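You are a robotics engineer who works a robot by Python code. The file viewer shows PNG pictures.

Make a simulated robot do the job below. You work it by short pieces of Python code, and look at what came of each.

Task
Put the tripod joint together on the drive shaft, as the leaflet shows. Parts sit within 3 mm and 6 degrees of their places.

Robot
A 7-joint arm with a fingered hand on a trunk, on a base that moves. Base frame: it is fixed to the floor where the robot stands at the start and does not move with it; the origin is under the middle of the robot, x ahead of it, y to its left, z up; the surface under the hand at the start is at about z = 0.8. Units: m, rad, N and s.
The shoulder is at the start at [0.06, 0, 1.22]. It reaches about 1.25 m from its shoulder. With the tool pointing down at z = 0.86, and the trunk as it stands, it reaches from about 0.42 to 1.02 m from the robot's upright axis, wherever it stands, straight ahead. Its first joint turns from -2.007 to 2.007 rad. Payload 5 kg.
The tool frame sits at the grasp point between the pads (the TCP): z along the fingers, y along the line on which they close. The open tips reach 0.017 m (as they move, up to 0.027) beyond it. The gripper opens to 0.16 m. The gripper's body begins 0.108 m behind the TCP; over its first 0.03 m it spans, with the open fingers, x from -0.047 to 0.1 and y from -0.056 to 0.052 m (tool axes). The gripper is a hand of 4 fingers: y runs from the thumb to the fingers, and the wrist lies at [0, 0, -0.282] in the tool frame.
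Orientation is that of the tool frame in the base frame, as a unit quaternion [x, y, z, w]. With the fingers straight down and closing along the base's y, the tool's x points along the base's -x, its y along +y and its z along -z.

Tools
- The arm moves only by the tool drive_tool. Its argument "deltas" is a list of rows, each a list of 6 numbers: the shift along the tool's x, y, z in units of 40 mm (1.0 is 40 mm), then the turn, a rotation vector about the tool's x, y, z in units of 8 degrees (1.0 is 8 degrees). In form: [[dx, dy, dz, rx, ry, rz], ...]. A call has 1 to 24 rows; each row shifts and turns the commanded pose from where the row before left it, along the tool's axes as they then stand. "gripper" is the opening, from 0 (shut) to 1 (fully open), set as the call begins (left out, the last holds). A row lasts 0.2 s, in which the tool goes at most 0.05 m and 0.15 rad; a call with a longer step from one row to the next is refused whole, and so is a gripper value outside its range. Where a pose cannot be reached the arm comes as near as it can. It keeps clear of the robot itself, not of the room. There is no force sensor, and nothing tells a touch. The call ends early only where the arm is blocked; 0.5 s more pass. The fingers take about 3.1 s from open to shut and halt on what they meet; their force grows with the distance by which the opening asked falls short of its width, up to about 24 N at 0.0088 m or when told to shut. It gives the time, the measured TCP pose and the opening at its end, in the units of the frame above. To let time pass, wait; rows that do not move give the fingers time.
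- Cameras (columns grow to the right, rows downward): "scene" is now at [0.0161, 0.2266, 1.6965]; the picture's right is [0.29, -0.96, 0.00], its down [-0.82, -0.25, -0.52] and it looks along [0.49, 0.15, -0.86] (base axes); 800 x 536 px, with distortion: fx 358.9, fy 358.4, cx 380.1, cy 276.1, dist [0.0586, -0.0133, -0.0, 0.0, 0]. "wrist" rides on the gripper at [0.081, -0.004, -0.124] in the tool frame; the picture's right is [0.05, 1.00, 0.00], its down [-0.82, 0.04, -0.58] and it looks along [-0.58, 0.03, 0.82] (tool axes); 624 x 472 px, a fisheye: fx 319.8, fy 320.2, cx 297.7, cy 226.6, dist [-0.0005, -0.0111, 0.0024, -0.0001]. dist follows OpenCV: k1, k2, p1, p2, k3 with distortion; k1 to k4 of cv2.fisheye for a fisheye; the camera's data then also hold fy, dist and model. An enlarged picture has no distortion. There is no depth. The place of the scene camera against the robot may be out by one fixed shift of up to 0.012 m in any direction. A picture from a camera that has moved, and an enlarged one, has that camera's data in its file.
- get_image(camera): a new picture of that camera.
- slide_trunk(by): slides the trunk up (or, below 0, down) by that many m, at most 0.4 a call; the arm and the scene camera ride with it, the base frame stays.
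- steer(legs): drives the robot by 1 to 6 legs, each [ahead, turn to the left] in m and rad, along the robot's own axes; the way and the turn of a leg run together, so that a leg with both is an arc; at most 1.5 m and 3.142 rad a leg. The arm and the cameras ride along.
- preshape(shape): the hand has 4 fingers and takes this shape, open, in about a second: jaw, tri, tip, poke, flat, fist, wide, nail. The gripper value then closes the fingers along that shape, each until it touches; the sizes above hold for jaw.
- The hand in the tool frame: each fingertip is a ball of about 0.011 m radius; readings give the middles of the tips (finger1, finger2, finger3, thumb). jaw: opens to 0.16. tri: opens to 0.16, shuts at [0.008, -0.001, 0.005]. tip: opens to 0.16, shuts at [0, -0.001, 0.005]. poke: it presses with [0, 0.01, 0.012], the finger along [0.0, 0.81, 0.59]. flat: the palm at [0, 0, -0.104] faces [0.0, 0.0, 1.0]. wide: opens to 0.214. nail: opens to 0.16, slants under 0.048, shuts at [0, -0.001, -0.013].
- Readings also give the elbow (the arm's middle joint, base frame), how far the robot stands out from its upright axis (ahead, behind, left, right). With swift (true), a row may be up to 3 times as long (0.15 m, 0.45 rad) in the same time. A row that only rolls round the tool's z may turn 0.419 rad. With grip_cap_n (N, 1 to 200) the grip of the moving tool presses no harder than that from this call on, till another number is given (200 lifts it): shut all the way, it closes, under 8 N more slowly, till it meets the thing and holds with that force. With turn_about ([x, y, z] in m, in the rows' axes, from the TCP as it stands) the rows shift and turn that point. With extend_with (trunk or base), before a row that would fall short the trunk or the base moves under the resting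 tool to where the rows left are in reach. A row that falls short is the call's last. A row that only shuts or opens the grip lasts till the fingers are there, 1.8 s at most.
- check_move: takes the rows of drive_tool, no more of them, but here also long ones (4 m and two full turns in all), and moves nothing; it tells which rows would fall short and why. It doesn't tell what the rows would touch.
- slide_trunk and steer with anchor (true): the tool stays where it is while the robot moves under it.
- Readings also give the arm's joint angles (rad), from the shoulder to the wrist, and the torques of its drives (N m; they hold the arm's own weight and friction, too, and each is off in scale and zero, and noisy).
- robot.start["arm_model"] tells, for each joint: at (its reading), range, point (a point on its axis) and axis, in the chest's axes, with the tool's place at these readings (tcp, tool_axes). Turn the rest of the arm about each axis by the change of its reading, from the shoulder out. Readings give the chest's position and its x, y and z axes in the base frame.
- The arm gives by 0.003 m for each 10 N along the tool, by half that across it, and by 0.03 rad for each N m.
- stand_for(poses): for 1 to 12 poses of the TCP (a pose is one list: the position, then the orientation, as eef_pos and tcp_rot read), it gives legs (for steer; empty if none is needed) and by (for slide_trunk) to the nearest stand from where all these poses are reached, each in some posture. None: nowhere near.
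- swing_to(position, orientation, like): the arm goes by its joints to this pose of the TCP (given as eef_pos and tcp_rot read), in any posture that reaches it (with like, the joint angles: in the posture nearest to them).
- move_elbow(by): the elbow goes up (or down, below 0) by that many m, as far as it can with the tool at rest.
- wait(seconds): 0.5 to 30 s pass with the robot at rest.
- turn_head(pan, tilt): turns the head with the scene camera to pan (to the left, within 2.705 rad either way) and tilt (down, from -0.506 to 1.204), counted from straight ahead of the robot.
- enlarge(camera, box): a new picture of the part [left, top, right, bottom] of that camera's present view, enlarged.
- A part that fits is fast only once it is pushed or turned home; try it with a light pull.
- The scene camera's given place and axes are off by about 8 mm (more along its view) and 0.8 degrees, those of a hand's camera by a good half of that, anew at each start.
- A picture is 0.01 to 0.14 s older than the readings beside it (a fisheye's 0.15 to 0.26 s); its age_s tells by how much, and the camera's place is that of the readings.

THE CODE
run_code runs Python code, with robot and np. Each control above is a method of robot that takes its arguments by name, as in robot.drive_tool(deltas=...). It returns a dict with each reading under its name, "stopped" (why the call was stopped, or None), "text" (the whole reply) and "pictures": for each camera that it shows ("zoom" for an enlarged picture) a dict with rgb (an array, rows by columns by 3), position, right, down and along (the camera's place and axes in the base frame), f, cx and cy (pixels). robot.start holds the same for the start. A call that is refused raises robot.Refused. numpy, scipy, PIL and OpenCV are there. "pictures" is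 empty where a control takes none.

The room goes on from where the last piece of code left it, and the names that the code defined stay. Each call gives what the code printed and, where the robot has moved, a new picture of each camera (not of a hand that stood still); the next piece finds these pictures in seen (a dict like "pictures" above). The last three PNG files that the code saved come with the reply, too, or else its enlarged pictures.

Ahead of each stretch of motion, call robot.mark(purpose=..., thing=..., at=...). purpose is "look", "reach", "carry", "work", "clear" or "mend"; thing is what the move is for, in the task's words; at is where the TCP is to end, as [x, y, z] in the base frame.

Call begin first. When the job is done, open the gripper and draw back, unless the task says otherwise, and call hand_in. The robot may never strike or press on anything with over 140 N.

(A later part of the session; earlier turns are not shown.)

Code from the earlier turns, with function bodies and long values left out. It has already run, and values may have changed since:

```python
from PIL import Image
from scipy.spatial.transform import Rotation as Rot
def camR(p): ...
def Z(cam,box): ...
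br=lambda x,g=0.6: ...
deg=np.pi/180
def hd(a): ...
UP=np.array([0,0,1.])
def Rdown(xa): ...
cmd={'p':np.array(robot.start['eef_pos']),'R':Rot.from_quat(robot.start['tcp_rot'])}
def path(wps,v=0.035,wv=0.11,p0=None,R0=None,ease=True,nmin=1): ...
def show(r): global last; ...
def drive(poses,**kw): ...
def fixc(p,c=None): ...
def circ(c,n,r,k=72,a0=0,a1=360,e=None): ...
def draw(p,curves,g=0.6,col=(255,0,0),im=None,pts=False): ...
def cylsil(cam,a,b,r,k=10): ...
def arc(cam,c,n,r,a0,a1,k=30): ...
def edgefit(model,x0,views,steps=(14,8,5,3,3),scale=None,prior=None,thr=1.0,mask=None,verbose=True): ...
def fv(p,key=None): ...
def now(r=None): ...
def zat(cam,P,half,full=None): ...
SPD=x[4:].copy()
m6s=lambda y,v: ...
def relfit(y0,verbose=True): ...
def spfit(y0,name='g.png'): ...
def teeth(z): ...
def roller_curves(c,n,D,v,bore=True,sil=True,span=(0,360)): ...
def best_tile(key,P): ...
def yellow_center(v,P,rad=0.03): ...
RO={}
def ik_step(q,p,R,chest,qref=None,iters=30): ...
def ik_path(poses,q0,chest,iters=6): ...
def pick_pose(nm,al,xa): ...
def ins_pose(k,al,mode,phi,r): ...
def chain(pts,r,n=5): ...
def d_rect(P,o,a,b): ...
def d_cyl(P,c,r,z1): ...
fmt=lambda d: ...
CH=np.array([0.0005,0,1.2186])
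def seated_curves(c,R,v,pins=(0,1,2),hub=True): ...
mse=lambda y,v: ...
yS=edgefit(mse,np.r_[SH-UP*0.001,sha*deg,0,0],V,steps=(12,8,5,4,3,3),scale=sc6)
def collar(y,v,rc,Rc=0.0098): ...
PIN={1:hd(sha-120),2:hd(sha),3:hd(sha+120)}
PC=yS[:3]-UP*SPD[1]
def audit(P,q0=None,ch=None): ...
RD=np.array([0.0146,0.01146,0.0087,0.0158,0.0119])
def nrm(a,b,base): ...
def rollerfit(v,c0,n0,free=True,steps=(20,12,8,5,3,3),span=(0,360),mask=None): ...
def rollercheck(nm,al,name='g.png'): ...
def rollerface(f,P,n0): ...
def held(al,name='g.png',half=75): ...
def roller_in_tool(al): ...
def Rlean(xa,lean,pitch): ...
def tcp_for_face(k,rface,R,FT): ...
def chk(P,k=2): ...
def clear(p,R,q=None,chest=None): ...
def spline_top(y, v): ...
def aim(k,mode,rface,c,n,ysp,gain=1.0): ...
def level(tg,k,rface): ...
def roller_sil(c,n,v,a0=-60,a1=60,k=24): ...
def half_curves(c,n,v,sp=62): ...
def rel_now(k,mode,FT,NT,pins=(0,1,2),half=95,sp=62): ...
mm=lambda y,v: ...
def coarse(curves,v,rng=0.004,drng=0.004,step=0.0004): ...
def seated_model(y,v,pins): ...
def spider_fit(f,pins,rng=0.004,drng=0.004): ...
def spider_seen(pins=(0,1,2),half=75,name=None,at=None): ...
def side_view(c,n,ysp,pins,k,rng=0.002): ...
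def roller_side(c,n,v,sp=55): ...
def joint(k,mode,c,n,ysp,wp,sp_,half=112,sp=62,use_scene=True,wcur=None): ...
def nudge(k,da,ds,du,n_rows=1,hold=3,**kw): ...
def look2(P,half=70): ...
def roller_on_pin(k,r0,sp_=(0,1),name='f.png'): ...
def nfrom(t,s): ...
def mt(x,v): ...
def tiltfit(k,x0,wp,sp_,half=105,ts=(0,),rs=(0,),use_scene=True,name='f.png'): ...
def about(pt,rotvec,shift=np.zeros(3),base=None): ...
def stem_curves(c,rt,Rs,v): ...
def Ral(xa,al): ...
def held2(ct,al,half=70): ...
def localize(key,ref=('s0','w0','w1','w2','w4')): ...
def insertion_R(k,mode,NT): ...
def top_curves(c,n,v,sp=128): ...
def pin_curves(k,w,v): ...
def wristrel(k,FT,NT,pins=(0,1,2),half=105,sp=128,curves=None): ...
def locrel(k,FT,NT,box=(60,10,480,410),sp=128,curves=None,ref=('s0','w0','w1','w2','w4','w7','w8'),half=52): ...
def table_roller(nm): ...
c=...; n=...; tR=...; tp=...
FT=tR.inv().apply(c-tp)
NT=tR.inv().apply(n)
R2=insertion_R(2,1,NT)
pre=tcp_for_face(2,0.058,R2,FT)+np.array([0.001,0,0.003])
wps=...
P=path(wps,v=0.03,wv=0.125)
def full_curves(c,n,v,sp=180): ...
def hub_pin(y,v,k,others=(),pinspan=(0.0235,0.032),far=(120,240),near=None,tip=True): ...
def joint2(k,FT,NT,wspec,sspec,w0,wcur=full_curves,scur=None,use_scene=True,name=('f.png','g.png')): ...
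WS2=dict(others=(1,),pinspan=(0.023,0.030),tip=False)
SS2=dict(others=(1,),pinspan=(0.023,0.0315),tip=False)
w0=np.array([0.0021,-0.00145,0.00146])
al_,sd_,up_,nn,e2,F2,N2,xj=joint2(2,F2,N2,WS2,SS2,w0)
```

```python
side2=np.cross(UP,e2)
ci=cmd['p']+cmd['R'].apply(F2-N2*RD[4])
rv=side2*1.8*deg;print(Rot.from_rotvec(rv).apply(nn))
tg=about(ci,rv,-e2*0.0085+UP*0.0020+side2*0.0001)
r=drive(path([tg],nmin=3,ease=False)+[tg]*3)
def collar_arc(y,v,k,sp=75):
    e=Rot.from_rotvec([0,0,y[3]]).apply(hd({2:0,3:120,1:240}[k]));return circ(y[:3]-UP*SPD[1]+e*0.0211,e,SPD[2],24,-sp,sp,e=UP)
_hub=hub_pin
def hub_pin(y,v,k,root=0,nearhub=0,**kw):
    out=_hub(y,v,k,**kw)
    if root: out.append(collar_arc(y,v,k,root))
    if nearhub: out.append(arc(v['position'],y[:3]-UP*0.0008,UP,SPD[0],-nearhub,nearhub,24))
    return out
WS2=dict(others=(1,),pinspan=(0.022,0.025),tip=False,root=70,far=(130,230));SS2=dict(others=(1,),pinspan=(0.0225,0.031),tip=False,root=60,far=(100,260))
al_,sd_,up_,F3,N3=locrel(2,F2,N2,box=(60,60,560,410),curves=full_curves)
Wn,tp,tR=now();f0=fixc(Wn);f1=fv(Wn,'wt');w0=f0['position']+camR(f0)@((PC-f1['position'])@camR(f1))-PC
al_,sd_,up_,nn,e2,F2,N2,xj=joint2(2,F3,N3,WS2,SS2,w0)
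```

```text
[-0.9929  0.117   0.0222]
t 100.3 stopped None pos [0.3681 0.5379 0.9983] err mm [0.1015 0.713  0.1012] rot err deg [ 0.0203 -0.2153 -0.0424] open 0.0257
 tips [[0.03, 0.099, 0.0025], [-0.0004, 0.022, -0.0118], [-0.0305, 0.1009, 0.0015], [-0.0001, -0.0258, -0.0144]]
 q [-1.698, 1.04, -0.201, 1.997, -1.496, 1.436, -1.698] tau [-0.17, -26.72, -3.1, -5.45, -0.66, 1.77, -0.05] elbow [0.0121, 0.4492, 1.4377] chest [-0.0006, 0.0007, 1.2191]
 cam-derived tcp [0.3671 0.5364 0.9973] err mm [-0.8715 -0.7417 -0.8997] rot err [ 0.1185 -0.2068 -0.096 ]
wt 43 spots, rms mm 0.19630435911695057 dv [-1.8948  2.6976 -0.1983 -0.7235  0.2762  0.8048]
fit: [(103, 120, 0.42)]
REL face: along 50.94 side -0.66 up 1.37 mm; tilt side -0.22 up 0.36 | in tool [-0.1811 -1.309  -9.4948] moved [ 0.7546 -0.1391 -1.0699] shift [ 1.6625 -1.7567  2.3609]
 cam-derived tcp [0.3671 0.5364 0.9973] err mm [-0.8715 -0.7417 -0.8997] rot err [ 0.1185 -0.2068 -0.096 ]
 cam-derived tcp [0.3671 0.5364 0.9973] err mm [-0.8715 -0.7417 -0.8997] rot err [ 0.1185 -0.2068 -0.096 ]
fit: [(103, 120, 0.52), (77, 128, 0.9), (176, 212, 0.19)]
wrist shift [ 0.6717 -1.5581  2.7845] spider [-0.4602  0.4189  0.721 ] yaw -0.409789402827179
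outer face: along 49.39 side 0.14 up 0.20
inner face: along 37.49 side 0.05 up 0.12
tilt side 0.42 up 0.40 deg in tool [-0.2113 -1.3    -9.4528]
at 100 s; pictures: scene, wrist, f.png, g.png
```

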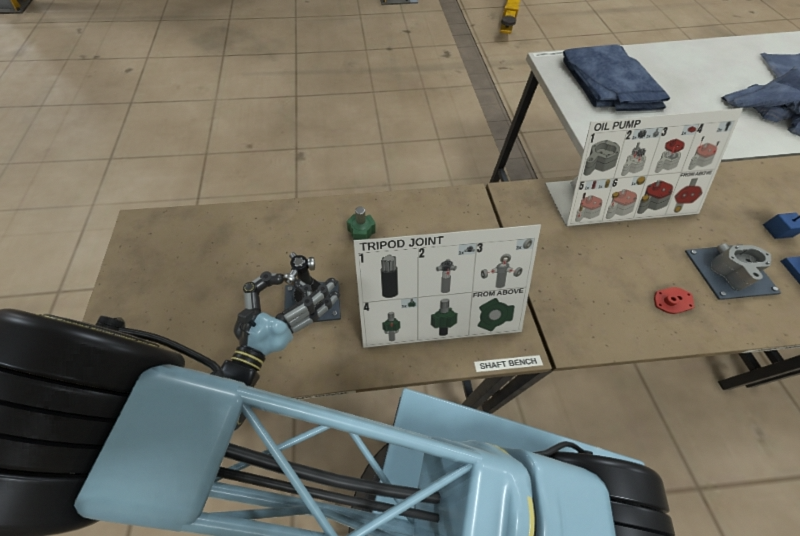

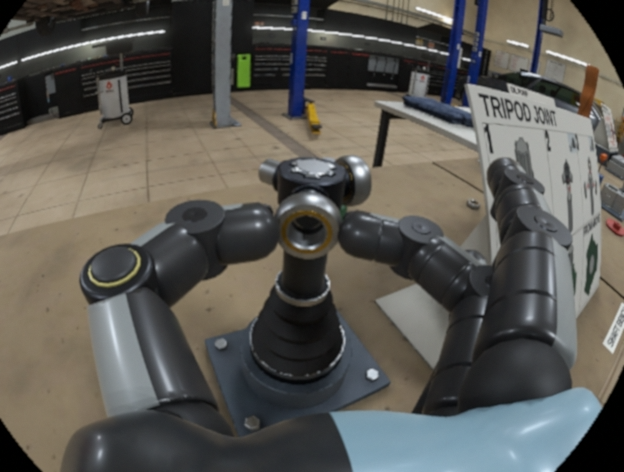

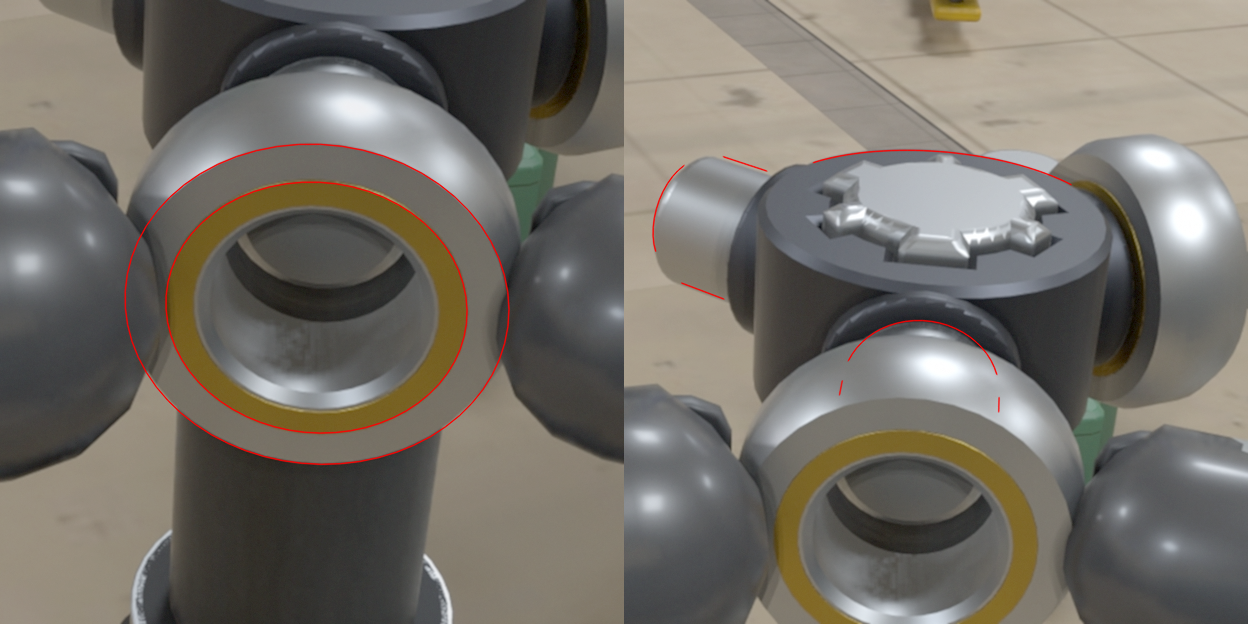

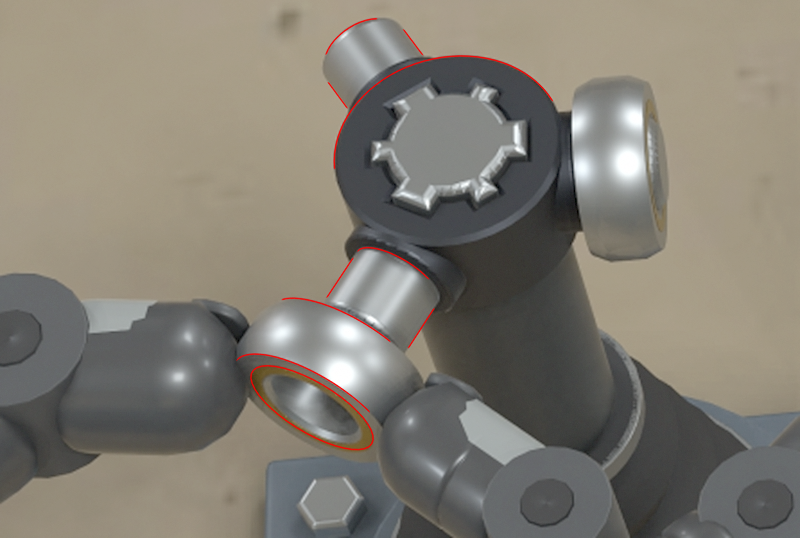

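```python
robot.mark(purpose='work',thing='second roller onto its pin',at=[float(a) for a in cmd['p']-PIN[2]*0.0165])
nudge(2,-0.0065,0,-0.0002,n_rows=3,hold=3)
Wn,tp,tR=now()
WS2=dict(others=(1,),pinspan=(0.0215,0.022),tip=False,far=(130,230),nearhub=50);SS2=dict(others=(1,),pinspan=(0.0222,0.026),tip=False,root=60,far=(100,260))
al_,sd_,up_,nn,e2,F3,N3,xj=joint2(2,F2,N2,WS2,SS2,xj[5:8])
```

```text
t 101.6 stopped None pos [0.3755 0.5349 0.9971] err mm [ 1.045  -1.5367 -0.8988] rot err deg [-0.0608 -0.2939 -0.1229] open 0.0257
 tips [[0.03, 0.099, 0.0025], [-0.0004, 0.022, -0.0118], [-0.0305, 0.1009, 0.0015], [-0.0001, -0.0258, -0.0144]]
 q [-1.691, 1.042, -0.206, 1.997, -1.504, 1.429, -1.695] tau [-0.38, -27.16, -2.79, -4.08, -0.62, 1.64, -0.11] elbow [0.0145, 0.4504, 1.435] chest [-0.0006, 0.0008, 1.2191]
 cam-derived tcp [0.3743 0.5376 0.9968] err mm [-0.1613  1.1242 -1.1553] rot err [ 0.128  -0.1821 -0.0949]
 cam-derived tcp [0.3743 0.5376 0.9968] err mm [-0.1613  1.1242 -1.1553] rot err [ 0.128  -0.1821 -0.0949]
fit: [(101, 120, 0.47), (43, 128, 0.33), (151, 212, 0.25)]
wrist shift [ 0.6701 -2.1433  2.2712] spider [-0.1097  0.3288  0.3684] yaw -0.012710045591574645
outer face: along 43.16 side -2.80 up 0.86
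inner face: along 31.26 side -2.75 up 0.94
tilt side -0.23 up -0.38 deg in tool [ 0.043  -1.3535 -9.7779]
at 102 s; pictures: scene, wrist, f.png, g.png
```

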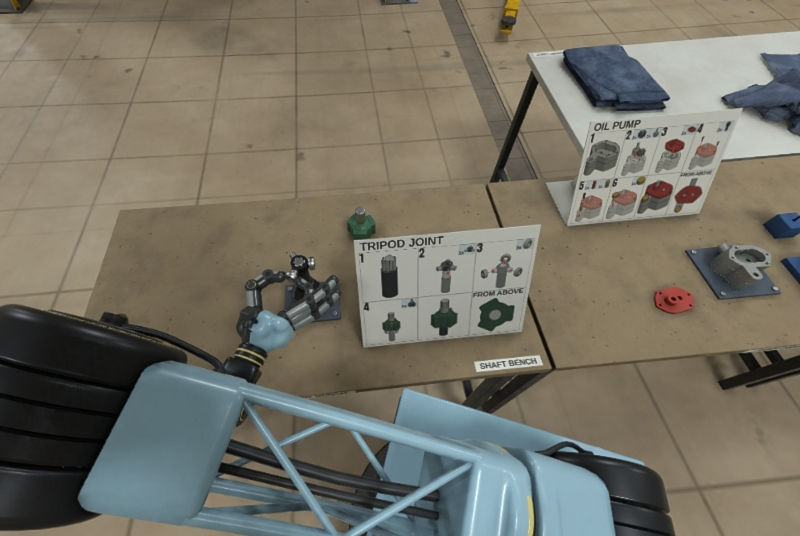

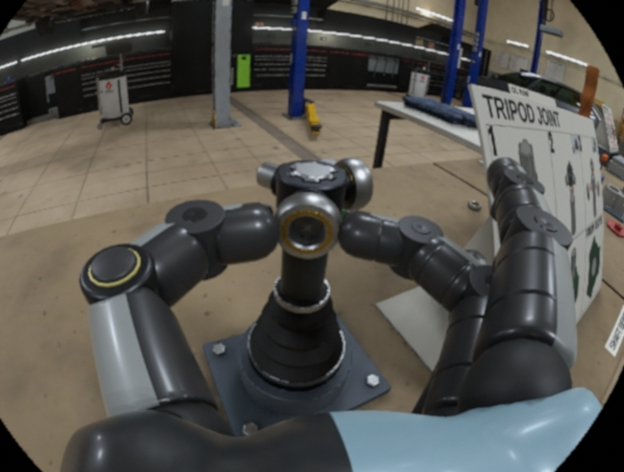

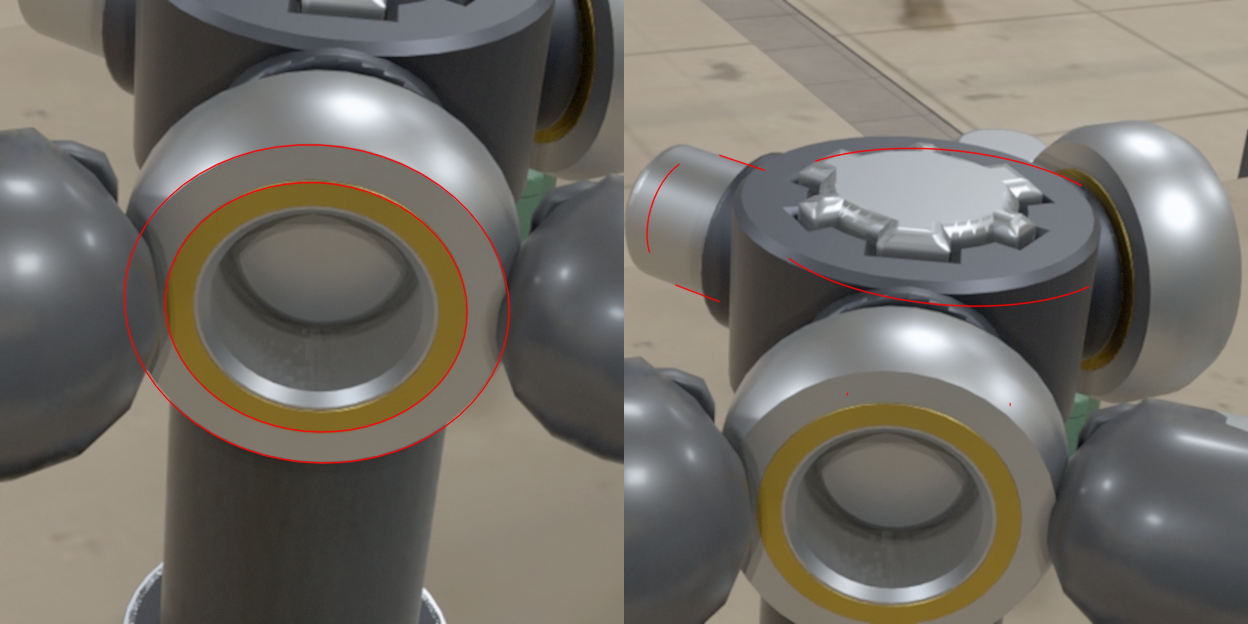

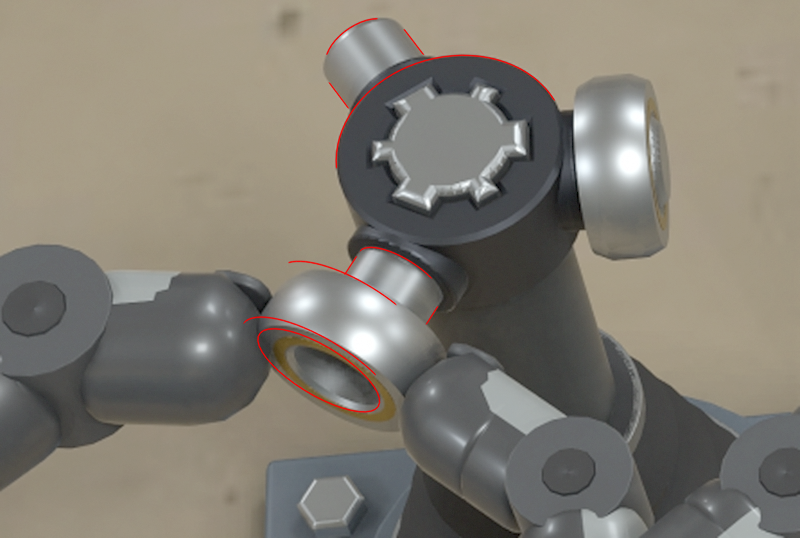

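```python
nudge(2,-0.0135,0,0,n_rows=5,hold=3)
Wn,tp,tR=now();wz,sv=look2(PC+PIN[2]*0.025,60)
```

```text
t 103.3 stopped None pos [0.3853 0.5358 0.9973] err mm [-2.5648  0.9216 -0.6988] rot err deg [-0.0629 -0.2936  0.0391] open 0.026
 tips [[0.03, 0.099, 0.0025], [-0.0004, 0.022, -0.0118], [-0.0305, 0.1009, 0.0015], [-0.0001, -0.0258, -0.0144]]
 q [-1.677, 1.044, -0.216, 1.998, -1.522, 1.417, -1.689] tau [3.01, -27.19, -3.81, -3.5, -0.21, 1.44, -0.07] elbow [0.0207, 0.4512, 1.435] chest [-0.0009, 0.0008, 1.2191]
 cam-derived tcp [0.3854 0.5355 0.9957] err mm [-2.4201  0.6426 -2.2572] rot err [ 0.0374 -0.2207 -0.1025]
at 103 s; pictures: scene, wrist, g.png
```

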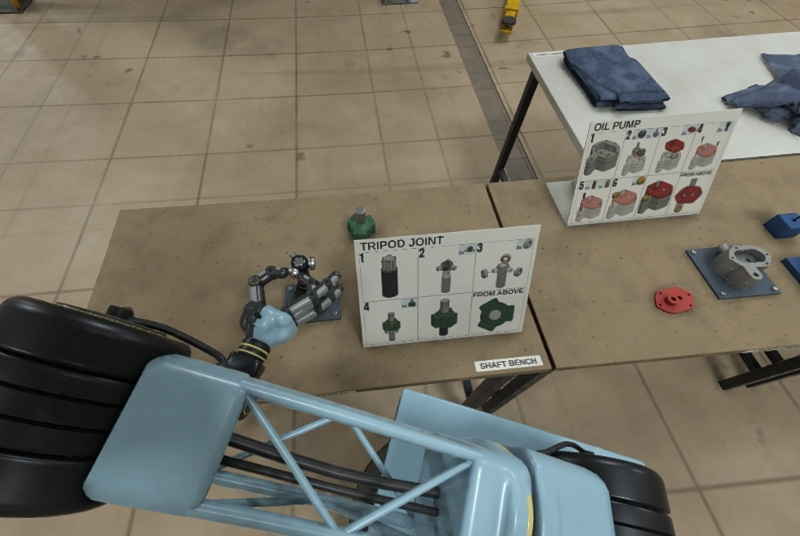

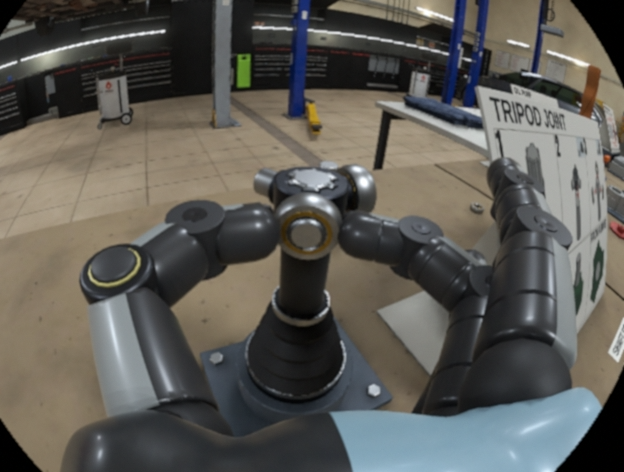

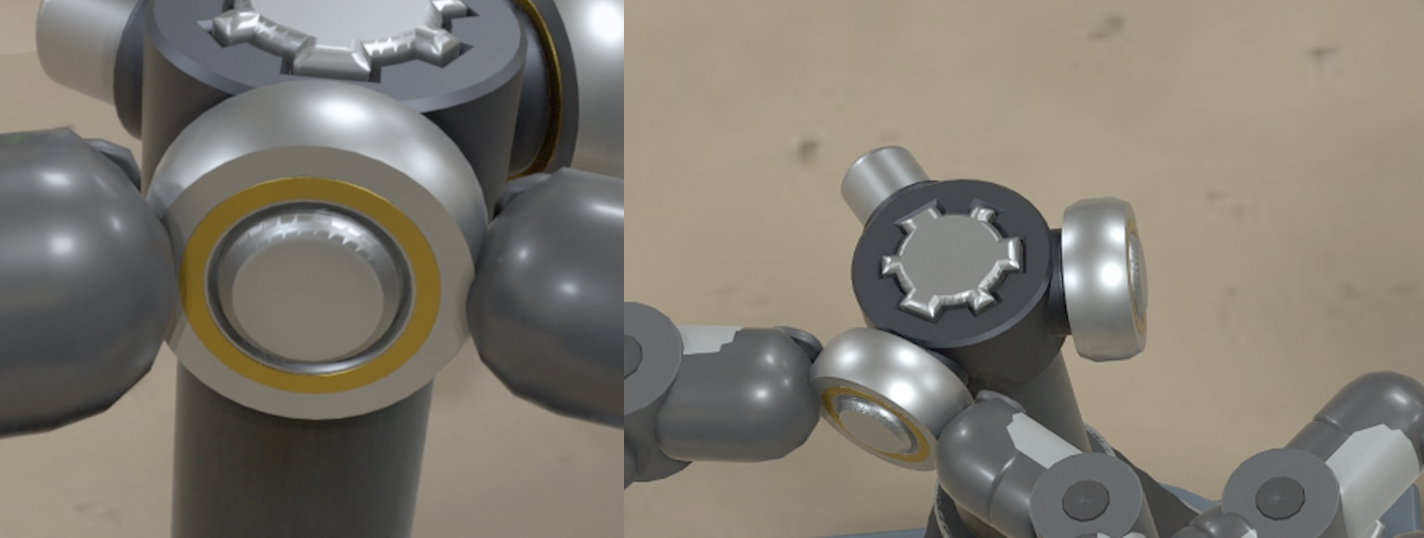

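```python
MOUNTED=[3,2]
p0=cmd['p'].copy();R0=cmd['R'];e2=PIN[2]
Prel=[(p0+e2*d,R0) for d in (0.001,0.002,0.0025,0.0025,0.006,0.016)]
hovC=np.r_[RO['C'][:2],0.828];RC=Rdown(180)
wps=[(p0+e2*0.045+UP*0.03,Rlean(350,173,82)),(np.array([0.36,0.55,1.13]),Rlean(325,173,55)),(np.array([0.50,0.46,1.17]),Rlean(275,173,25)),(np.array([0.68,0.27,1.10]),Rlean(220,173,5)),(np.array([0.752,0.15,0.94]),Rlean(186,173,0)),(hovC,RC)]
P=path(wps,v=0.046,wv=0.14,p0=Prel[-1][0],R0=R0)
Q=audit(P);print([int(1e3*min(clear(p,R)['shaft'],clear(p,R)['pins'])) for p,R in P]);print([int(1e3*clear(p,R,q,CH)['leaf']) for (p,R),q in zip(P,Q)]);print(len(P),chk(Prel+P))
```

```text
rows 30 min clear leaf 47 strut 123 table 15 shaft 30 pins 12 hous 150 ik err 0.0 q end [-0.28  0.95 -0.11  1.64  0.17  0.57 -1.5 ] max|q| [1.66 0.99 0.15 2.02 1.47 1.44 1.91]
[12, 33, 48, 67, 81, 84, 86, 86, 86, 87, 90, 95, 99, 103, 109, 117, 129, 144, 164, 189, 210, 229, 252, 279, 307, 334, 337, 337, 339, 340]
[57, 82, 98, 112, 117, 121, 122, 121, 116, 107, 98, 87, 78, 69, 62, 54, 49, 47, 49, 57, 66, 80, 95, 104, 82, 64, 60, 75, 94, 97]
30 every row is in reach
at 103 s; pictures: scene, wrist
```

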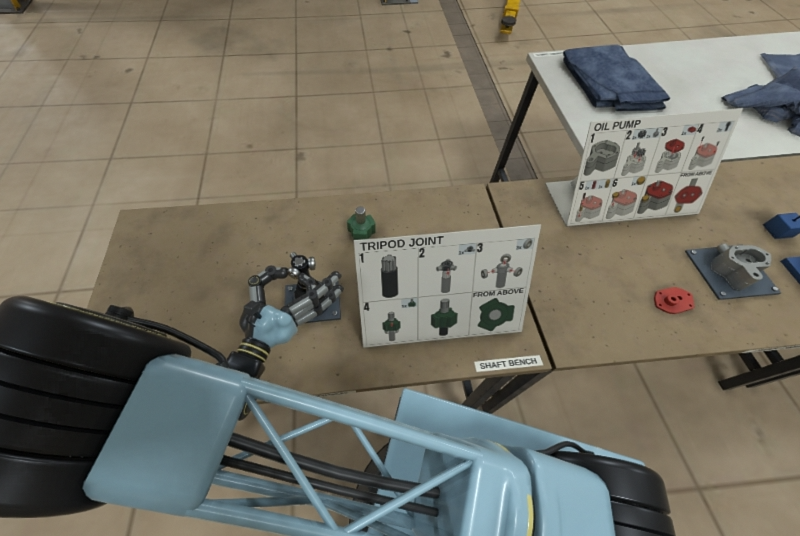

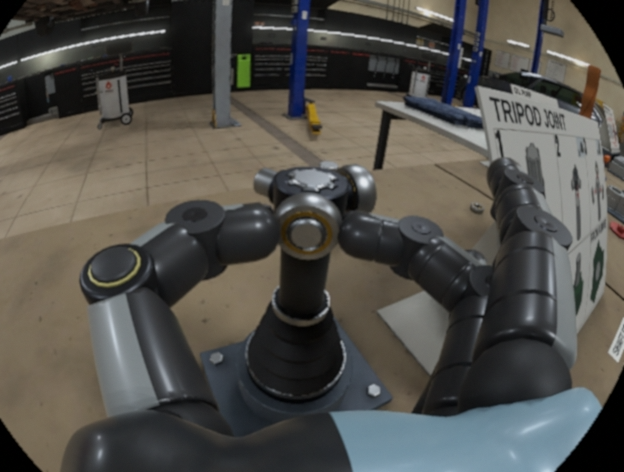

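```python
robot.mark(purpose='clear',thing='second roller',at=[0.37,0.545,1.14])
P1=path([wps[0],(np.array([0.365,0.548,1.14]),Rlean(315,173,48))],v=0.04,wv=0.14,p0=Prel[-1][0],R0=R0);audit(P1)
r=drive(Prel+P1,gripper=0.28,grip_cap_n=200)
sv=Z('scene',[272,240,338,285]);Image.fromarray(br(sv['rgb'])).save('g.png')
```

```text
rows 10 min clear leaf 55 strut 243 table 140 shaft 28 pins 11 hous 268 ik err 0.0 q end [-1.3   0.44  0.13  2.   -1.11  1.05 -1.75] max|q| [1.66 0.99 0.15 2.   1.48 1.44 1.82]
t 107.0 stopped None pos [0.3665 0.5468 1.1399] err mm [ 1.5 -1.2 -0.1] rot err deg [-0.1696 -0.2437  0.2392] open 0.0433
 tips [[0.0303, 0.1194, -0.0108], [0.0002, 0.0329, -0.0119], [-0.0299, 0.1226, -0.0124], [-0.0003, -0.035, -0.0138]]
 q [-1.428, 0.44, -0.03, 2.007, -1.068, 0.997, -1.777] tau [0.15, -21.45, 1.25, -12.77, -1.92, 0.77, -0.02] elbow [0.0966, 0.2505, 1.653] chest [-0.0007, 0.0008, 1.219]
at 107 s; pictures: scene, wrist, g.png
```

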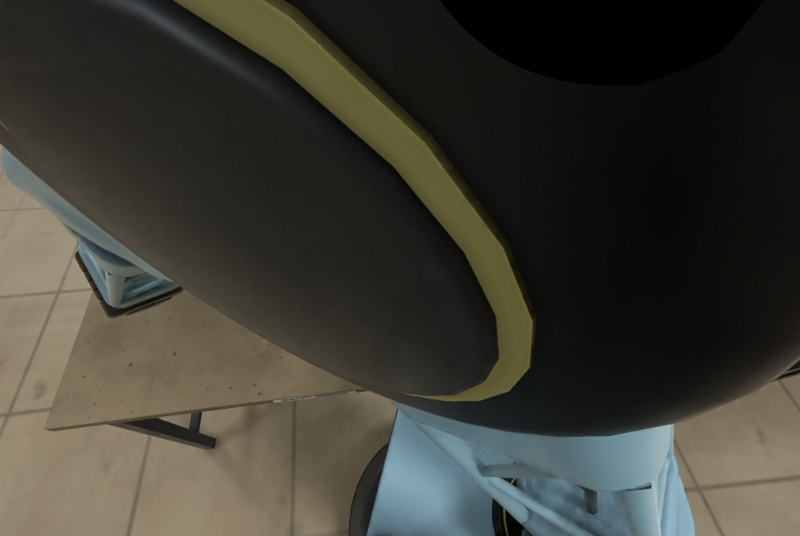

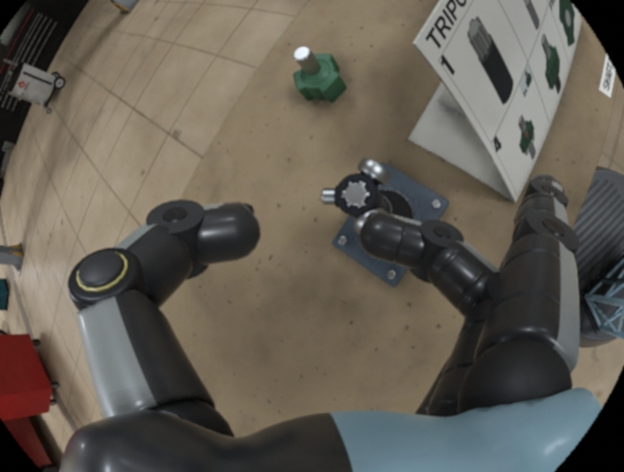

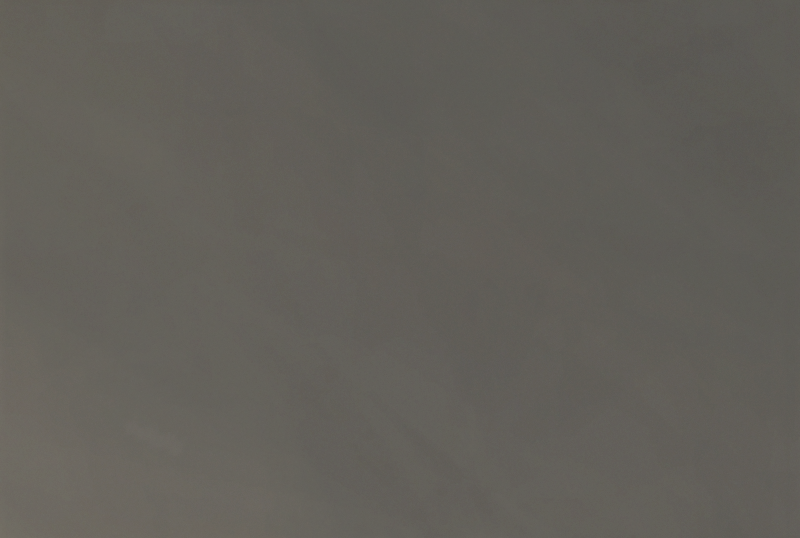

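```python
robot.mark(purpose='reach',thing='third roller',at=[float(hovC[0]),float(hovC[1]),0.80])
wps=[(np.array([0.51,0.46,1.17]),Rlean(272,173,22)),(np.array([0.69,0.27,1.10]),Rlean(220,173,4)),(np.array([0.753,0.15,0.94]),Rlean(186,173,0)),(hovC,RC)]
P=path(wps,v=0.046,wv=0.142);Q=audit(P);print(len(P),chk(P))
r=drive(P+[P[-1]]*(24-len(P)))
if len(P)>21: r=robot.wait(seconds=0.5);show(r)
c,tp,tR=table_roller('C')
sv=Z('scene',[272,240,338,285]);Image.fromarray(br(sv['rgb'])).save('f.png')
```

```text
rows 22 min clear leaf 54 strut 128 table 15 shaft 96 pins 89 hous 150 ik err 0.0 q end [-0.31  0.95 -0.15  1.64  0.23  0.57 -1.55] max|q| [1.39 0.95 0.17 1.99 1.03 0.99 1.99]
22 every row is in reach
t 112.0 stopped None pos [0.756  0.1436 0.8281] err mm [ 0.4535 -0.2584  0.1   ] rot err deg [ 0.1146 -0.      0.1146] open 0.0433
 tips [[0.0295, 0.124, -0.0149], [0.0002, 0.0329, -0.0119], [-0.0302, 0.1242, -0.0142], [-0.0003, -0.035, -0.0138]]
 q [-0.361, 0.96, -0.222, 1.635, 0.333, 0.583, -1.62] tau [0.84, -30.99, -0.07, -11.22, -0.27, -0.19, -0.18] elbow [0.4678, 0.1444, 1.4719] chest [-0.0006, 0.0004, 1.2196]
t 112.5 stopped None pos [0.7561 0.1435 0.828 ] err mm [ 0.5535 -0.3584  0.    ] rot err deg [ 0.1146 -0.      0.1146] open 0.0433
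 tips [[0.0295, 0.124, -0.0149], [0.0002, 0.0329, -0.0119], [-0.0302, 0.1242, -0.0142], [-0.0003, -0.035, -0.0138]]
 q [-0.361, 0.958, -0.222, 1.637, 0.333, 0.583, -1.62] tau [0.21, -30.49, -0.2, -10.39, -0.04, -0.14, -0.02] elbow [0.4693, 0.1436, 1.4731] chest [-0.0004, 0.0005, 1.2196]
 cam-derived tcp [0.7558 0.1448 0.8293] err mm [0.2247 0.8994 1.2519] rot err [ 0.1151 -0.0308 -0.0642]
fit: [(118, 120, 0.57)]
roller [0.7546 0.144  0.8105] [-0.0002  0.      1.    ] in tool [ 1.2203 -0.7992 18.7185]
at 112 s; pictures: scene, wrist, g.png, f.png
```

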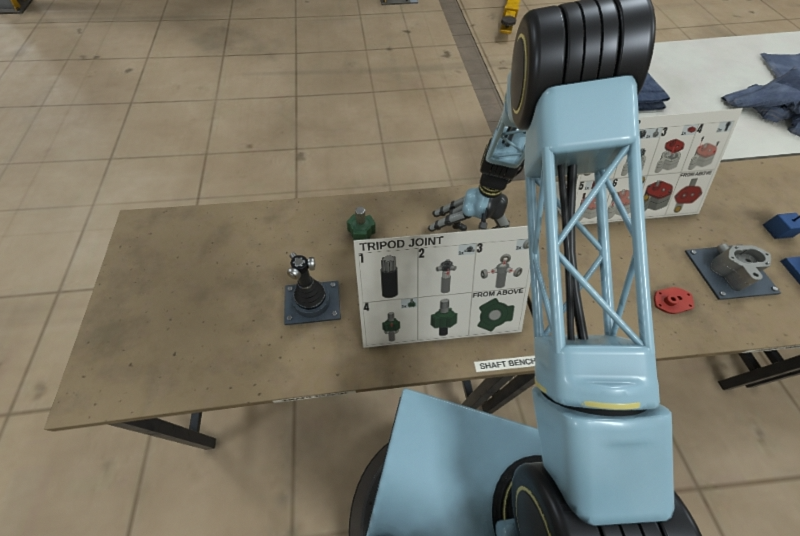

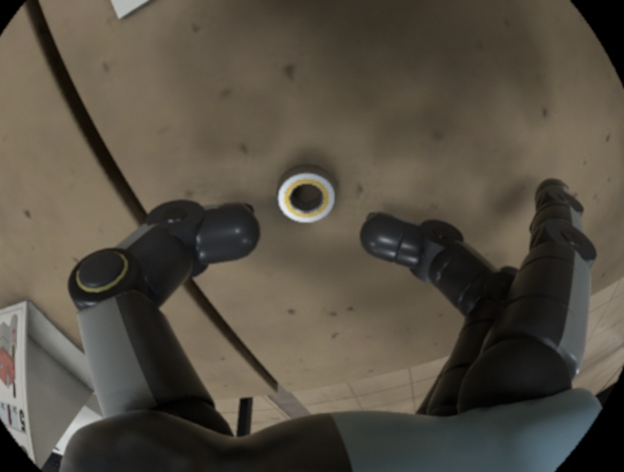

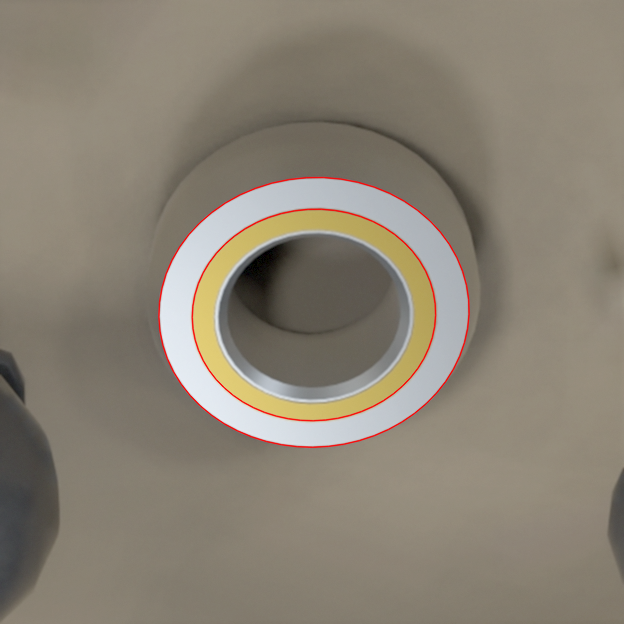

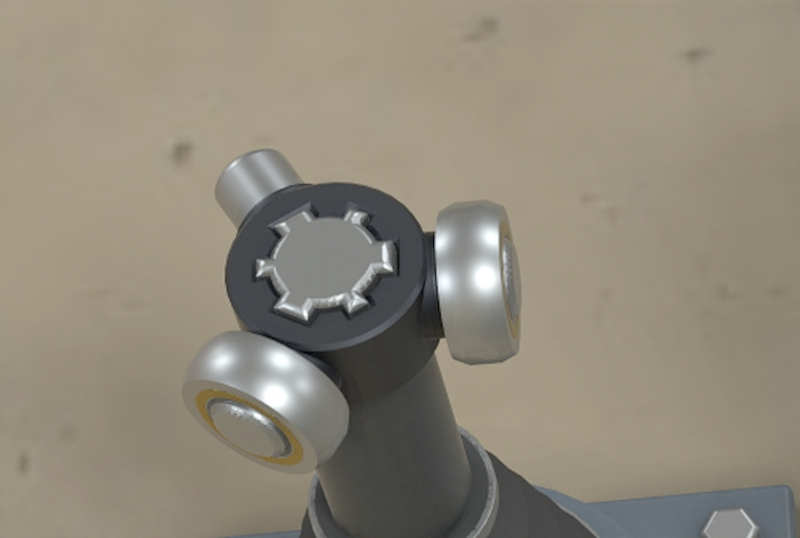

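```python
import inspect
d=c-(tp+tR.apply([0,-0.0008,-0.0112]));print(d*1e3)
tg=(cmd['p']+d,cmd['R'])
robot.mark(purpose='reach',thing='third roller',at=[float(a) for a in tg[0]])
r=drive(path([tg],v=0.013)+[tg]*3)
c,tp,tR=table_roller('C')
```

```text
[ -1.2042   0.0622 -29.9191]
t 114.1 stopped None pos [0.7557 0.1424 0.7988] err mm [ 1.3578 -1.5207  0.7191] rot err deg [ 0.2292 -0.      0.2292] open 0.0428
 tips [[0.0295, 0.124, -0.0149], [-0.0003, 0.032, -0.0113], [-0.0302, 0.1242, -0.0142], [-0.0003, -0.035, -0.0138]]
 q [-0.346, 1.004, -0.202, 1.627, 0.333, 0.546, -1.625] tau [1.11, -30.26, -0.64, -9.34, -0.16, -0.31, -0.06] elbow [0.4786, 0.1408, 1.4494] chest [-0.0006, 0.0005, 1.2196]
 cam-derived tcp [0.7549 0.1429 0.7985] err mm [ 0.6067 -1.0353  0.3852] rot err [ 0.0781  0.0278 -0.1296]
fit: [(114, 120, 0.54)]
roller [0.7555 0.1435 0.8095] [-0.0015  0.0003  1.    ] in tool [ -0.5491   0.6155 -11.0702]
at 114 s; pictures: scene, wrist, g.png
```

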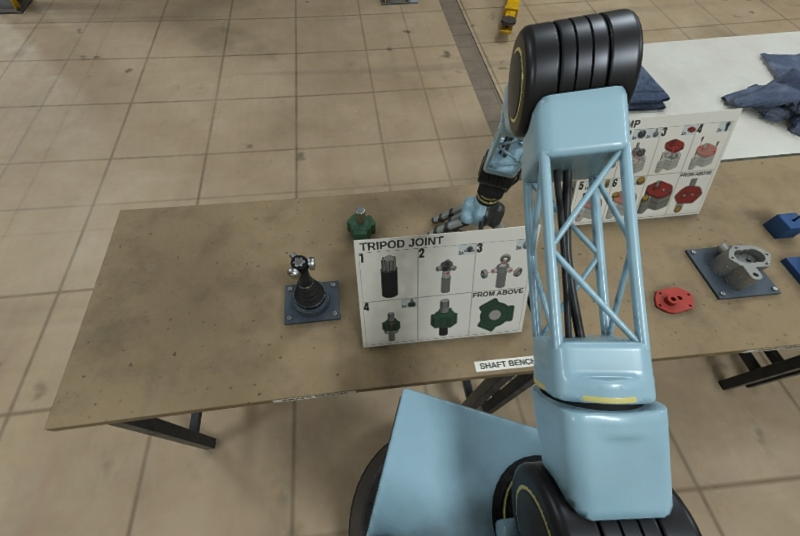

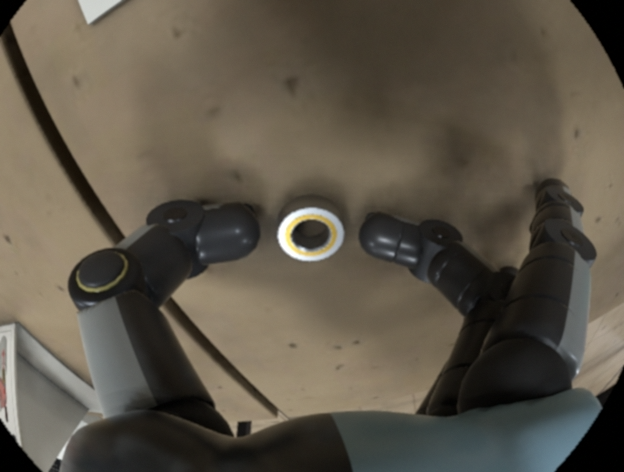

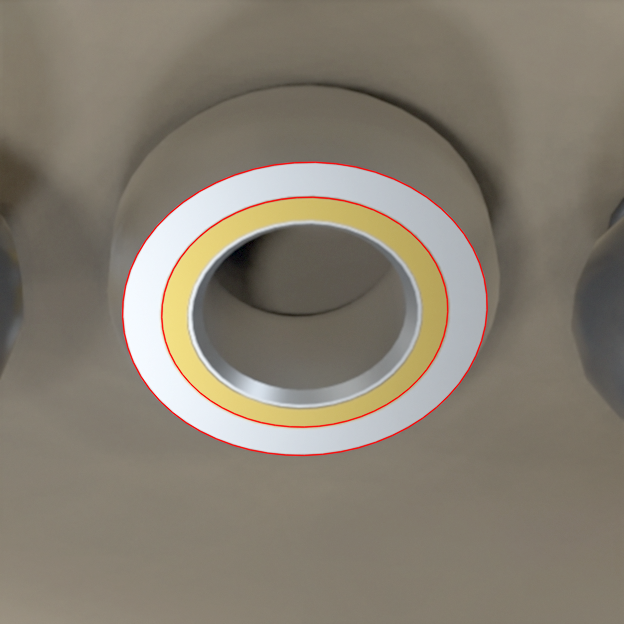

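```python
d=c-(tp+tR.apply([0,-0.0008,-0.0112]));d[2]=-0.0004;print(d*1e3)
tg=(cmd['p']+d*[1,0.7,1],cmd['R'])
r=drive([tg]*2)
r=drive([tg],gripper=0,grip_cap_n=5)
print(r['text'][:400])
```

```text
[ 0.5522  1.4144 -0.4   ]
t 114.7 stopped None pos [0.7556 0.1442 0.7972] err mm [ 0.7056 -0.7108 -0.4809] rot err deg [ 0.2292 -0.      0.2292] open 0.0426
 tips [[0.0295, 0.124, -0.0149], [-0.0003, 0.032, -0.0113], [-0.0302, 0.1242, -0.0142], [-0.0003, -0.035, -0.0138]]
 q [-0.347, 1.004, -0.202, 1.625, 0.333, 0.546, -1.623] tau [-1.36, -29.43, -0.57, -10.91, -0.04, -0.44, 0.03] elbow [0.4797, 0.14, 1.453] chest [-0.0007, 0.0005, 1.2196]
t 115.4 stopped None pos [0.7558 0.1438 0.7969] err mm [ 0.9056 -1.1108 -0.7809] rot err deg [ 0.1146 -0.      0.1146] open 0.0344
 tips [[0.0295, 0.124, -0.0149], [0.0002, 0.0255, -0.0122], [-0.0303, 0.1222, -0.0127], [-0.0004, -0.0295, -0.0135]]
 q [-0.347, 1.004, -0.204, 1.623, 0.333, 0.546, -1.621] tau [-1.49, -29.41, -0.53, -9.75, 0.03, -0.03, -0.09] elbow [0.4814, 0.1439, 1.4539] chest [-0.0006, 0.0004, 1.2196]
clock: 115.4
eef_pos: [0.7558, 0.1438, 0.7969]
tcp_rot: [-0.001, 1.0, 0.001, 0.0]
opening: 0.0344
shape: nail
fingertips: [[0.0295, 0.124, -0.0149], [0.0002, 0.0255, -0.0122], [-0.0303, 0.1222, -0.0127], [-0.0004, -0.0295, -0.0135]]
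joint angles: [-0.347, 1.004, -0.204, 1.623, 0.333, 0.546, -1.621]
joint torques: [-1.49, -29.41, -0.53, -9.75, 0.03, -0.03, -0.09]
elbow: [0.4814, 0.1439, 1.4539]
joi
at 115 s; pictures: scene, wrist
```

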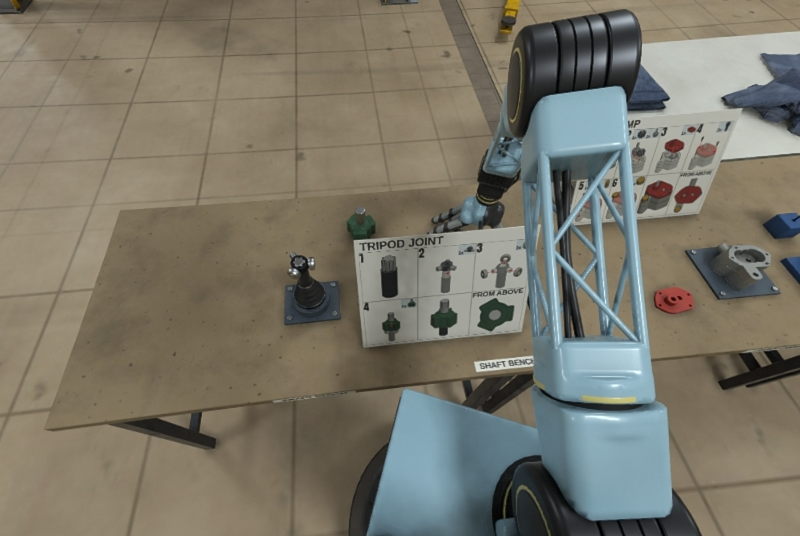

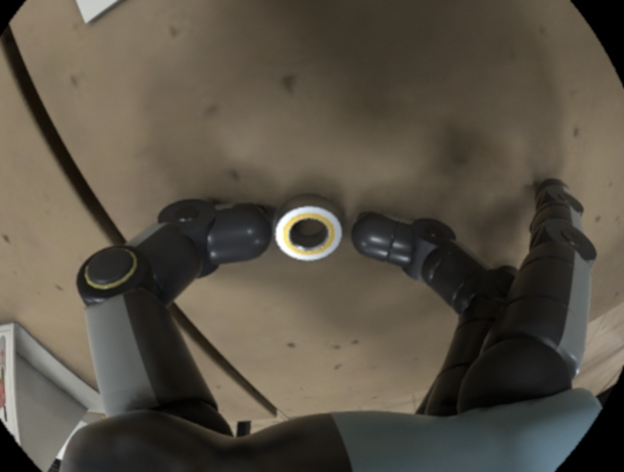

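```python
r=robot.drive_tool(deltas=[[0,0,0,0,0,0]],gripper=0,grip_cap_n=5);show(r)
c,tp,tR=table_roller('C')
```

```text
t 116.1 stopped None pos [0.7554 0.1464 0.7994] err mm [0.5056 1.4892 1.7191] rot err deg [ 0.4584 -0.1146  0.1146] open 0.0292
 tips [[0.03, 0.1187, -0.0097], [0.0007, 0.0233, -0.0135], [-0.0305, 0.1177, -0.0098], [0.0002, -0.0278, -0.0138]]
 q [-0.342, 1.004, -0.197, 1.625, 0.337, 0.545, -1.627] tau [2.43, -29.21, -3.21, -8.25, -0.95, -0.16, 0.04] elbow [0.4817, 0.1432, 1.4552] chest [-0.0007, 0.0005, 1.2196]
 cam-derived tcp [0.7543 0.1446 0.799 ] err mm [-0.6072 -0.289   1.2753] rot err [ 0.505  -0.0823 -0.1195]
fit: [(113, 120, 0.87)]
roller [0.754  0.1439 0.811 ] [ 0.0012 -0.0087  1.    ] in tool [  0.3043  -0.6195 -12.0253]
at 116 s; pictures: scene, wrist, g.png
```

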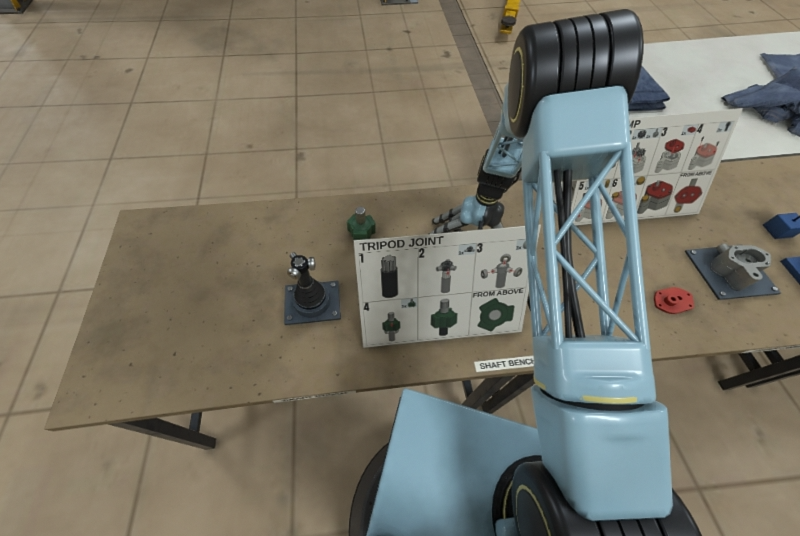

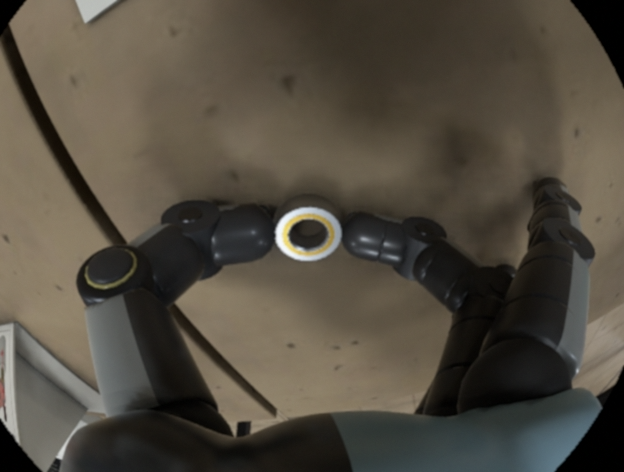

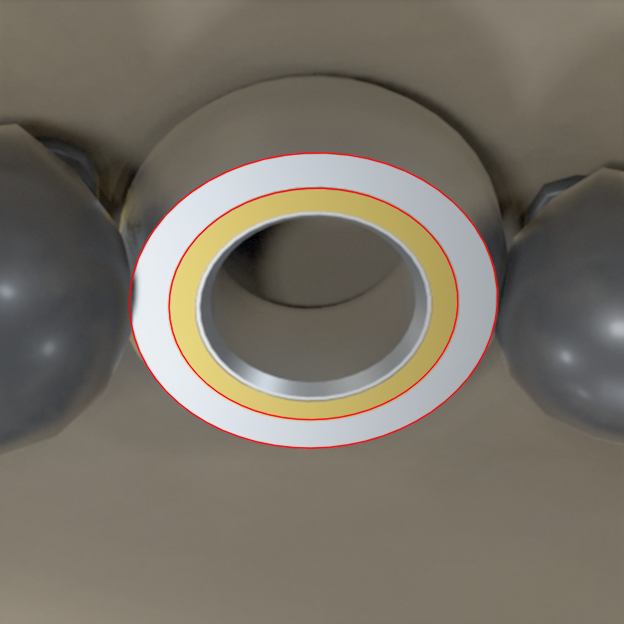

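```python
p0=cmd['p'].copy()
robot.mark(purpose='carry',thing='third roller',at=[0.6806,0.4798,0.915])
r=drive([(p0+UP*h,cmd['R']) for h in (0.005,0.013,0.021,0.029,0.037)]+[(p0+UP*0.037,cmd['R'])]*2)
c,n,tp,tR,f=held2(np.array([0,-0.001,-0.004]),0)
```

```text
t 117.7 stopped None pos [0.7571 0.1437 0.8336] err mm [ 2.2056 -1.2108 -1.0809] rot err deg [0. 0. 0.] open 0.0257
 tips [[0.03, 0.1002, 0.0019], [-0.0003, 0.0236, -0.0119], [-0.0296, 0.1092, -0.0018], [0.0001, -0.0272, -0.0138]]
 q [-0.365, 0.949, -0.227, 1.644, 0.337, 0.588, -1.625] tau [0.26, -29.93, -0.34, -10.49, -0.21, 0.02, -0.06] elbow [0.4645, 0.1447, 1.4793] chest [-0.0004, 0.0005, 1.2196]
 cam-derived tcp [0.7557 0.1448 0.8346] err mm [ 0.7768 -0.1302 -0.0348] rot err [ 0.1143 -0.0269 -0.188 ]
fit: [(106, 120, 0.47)]
face [0.7548 0.1438 0.8451] [ 0.0055 -0.0495  0.9988] centre in tool [ 0.9011 -0.7241 -4.5579] alpha -0.34913417412179054 side tilt -2.72172210582559
at 118 s; pictures: scene, wrist, g.png
```

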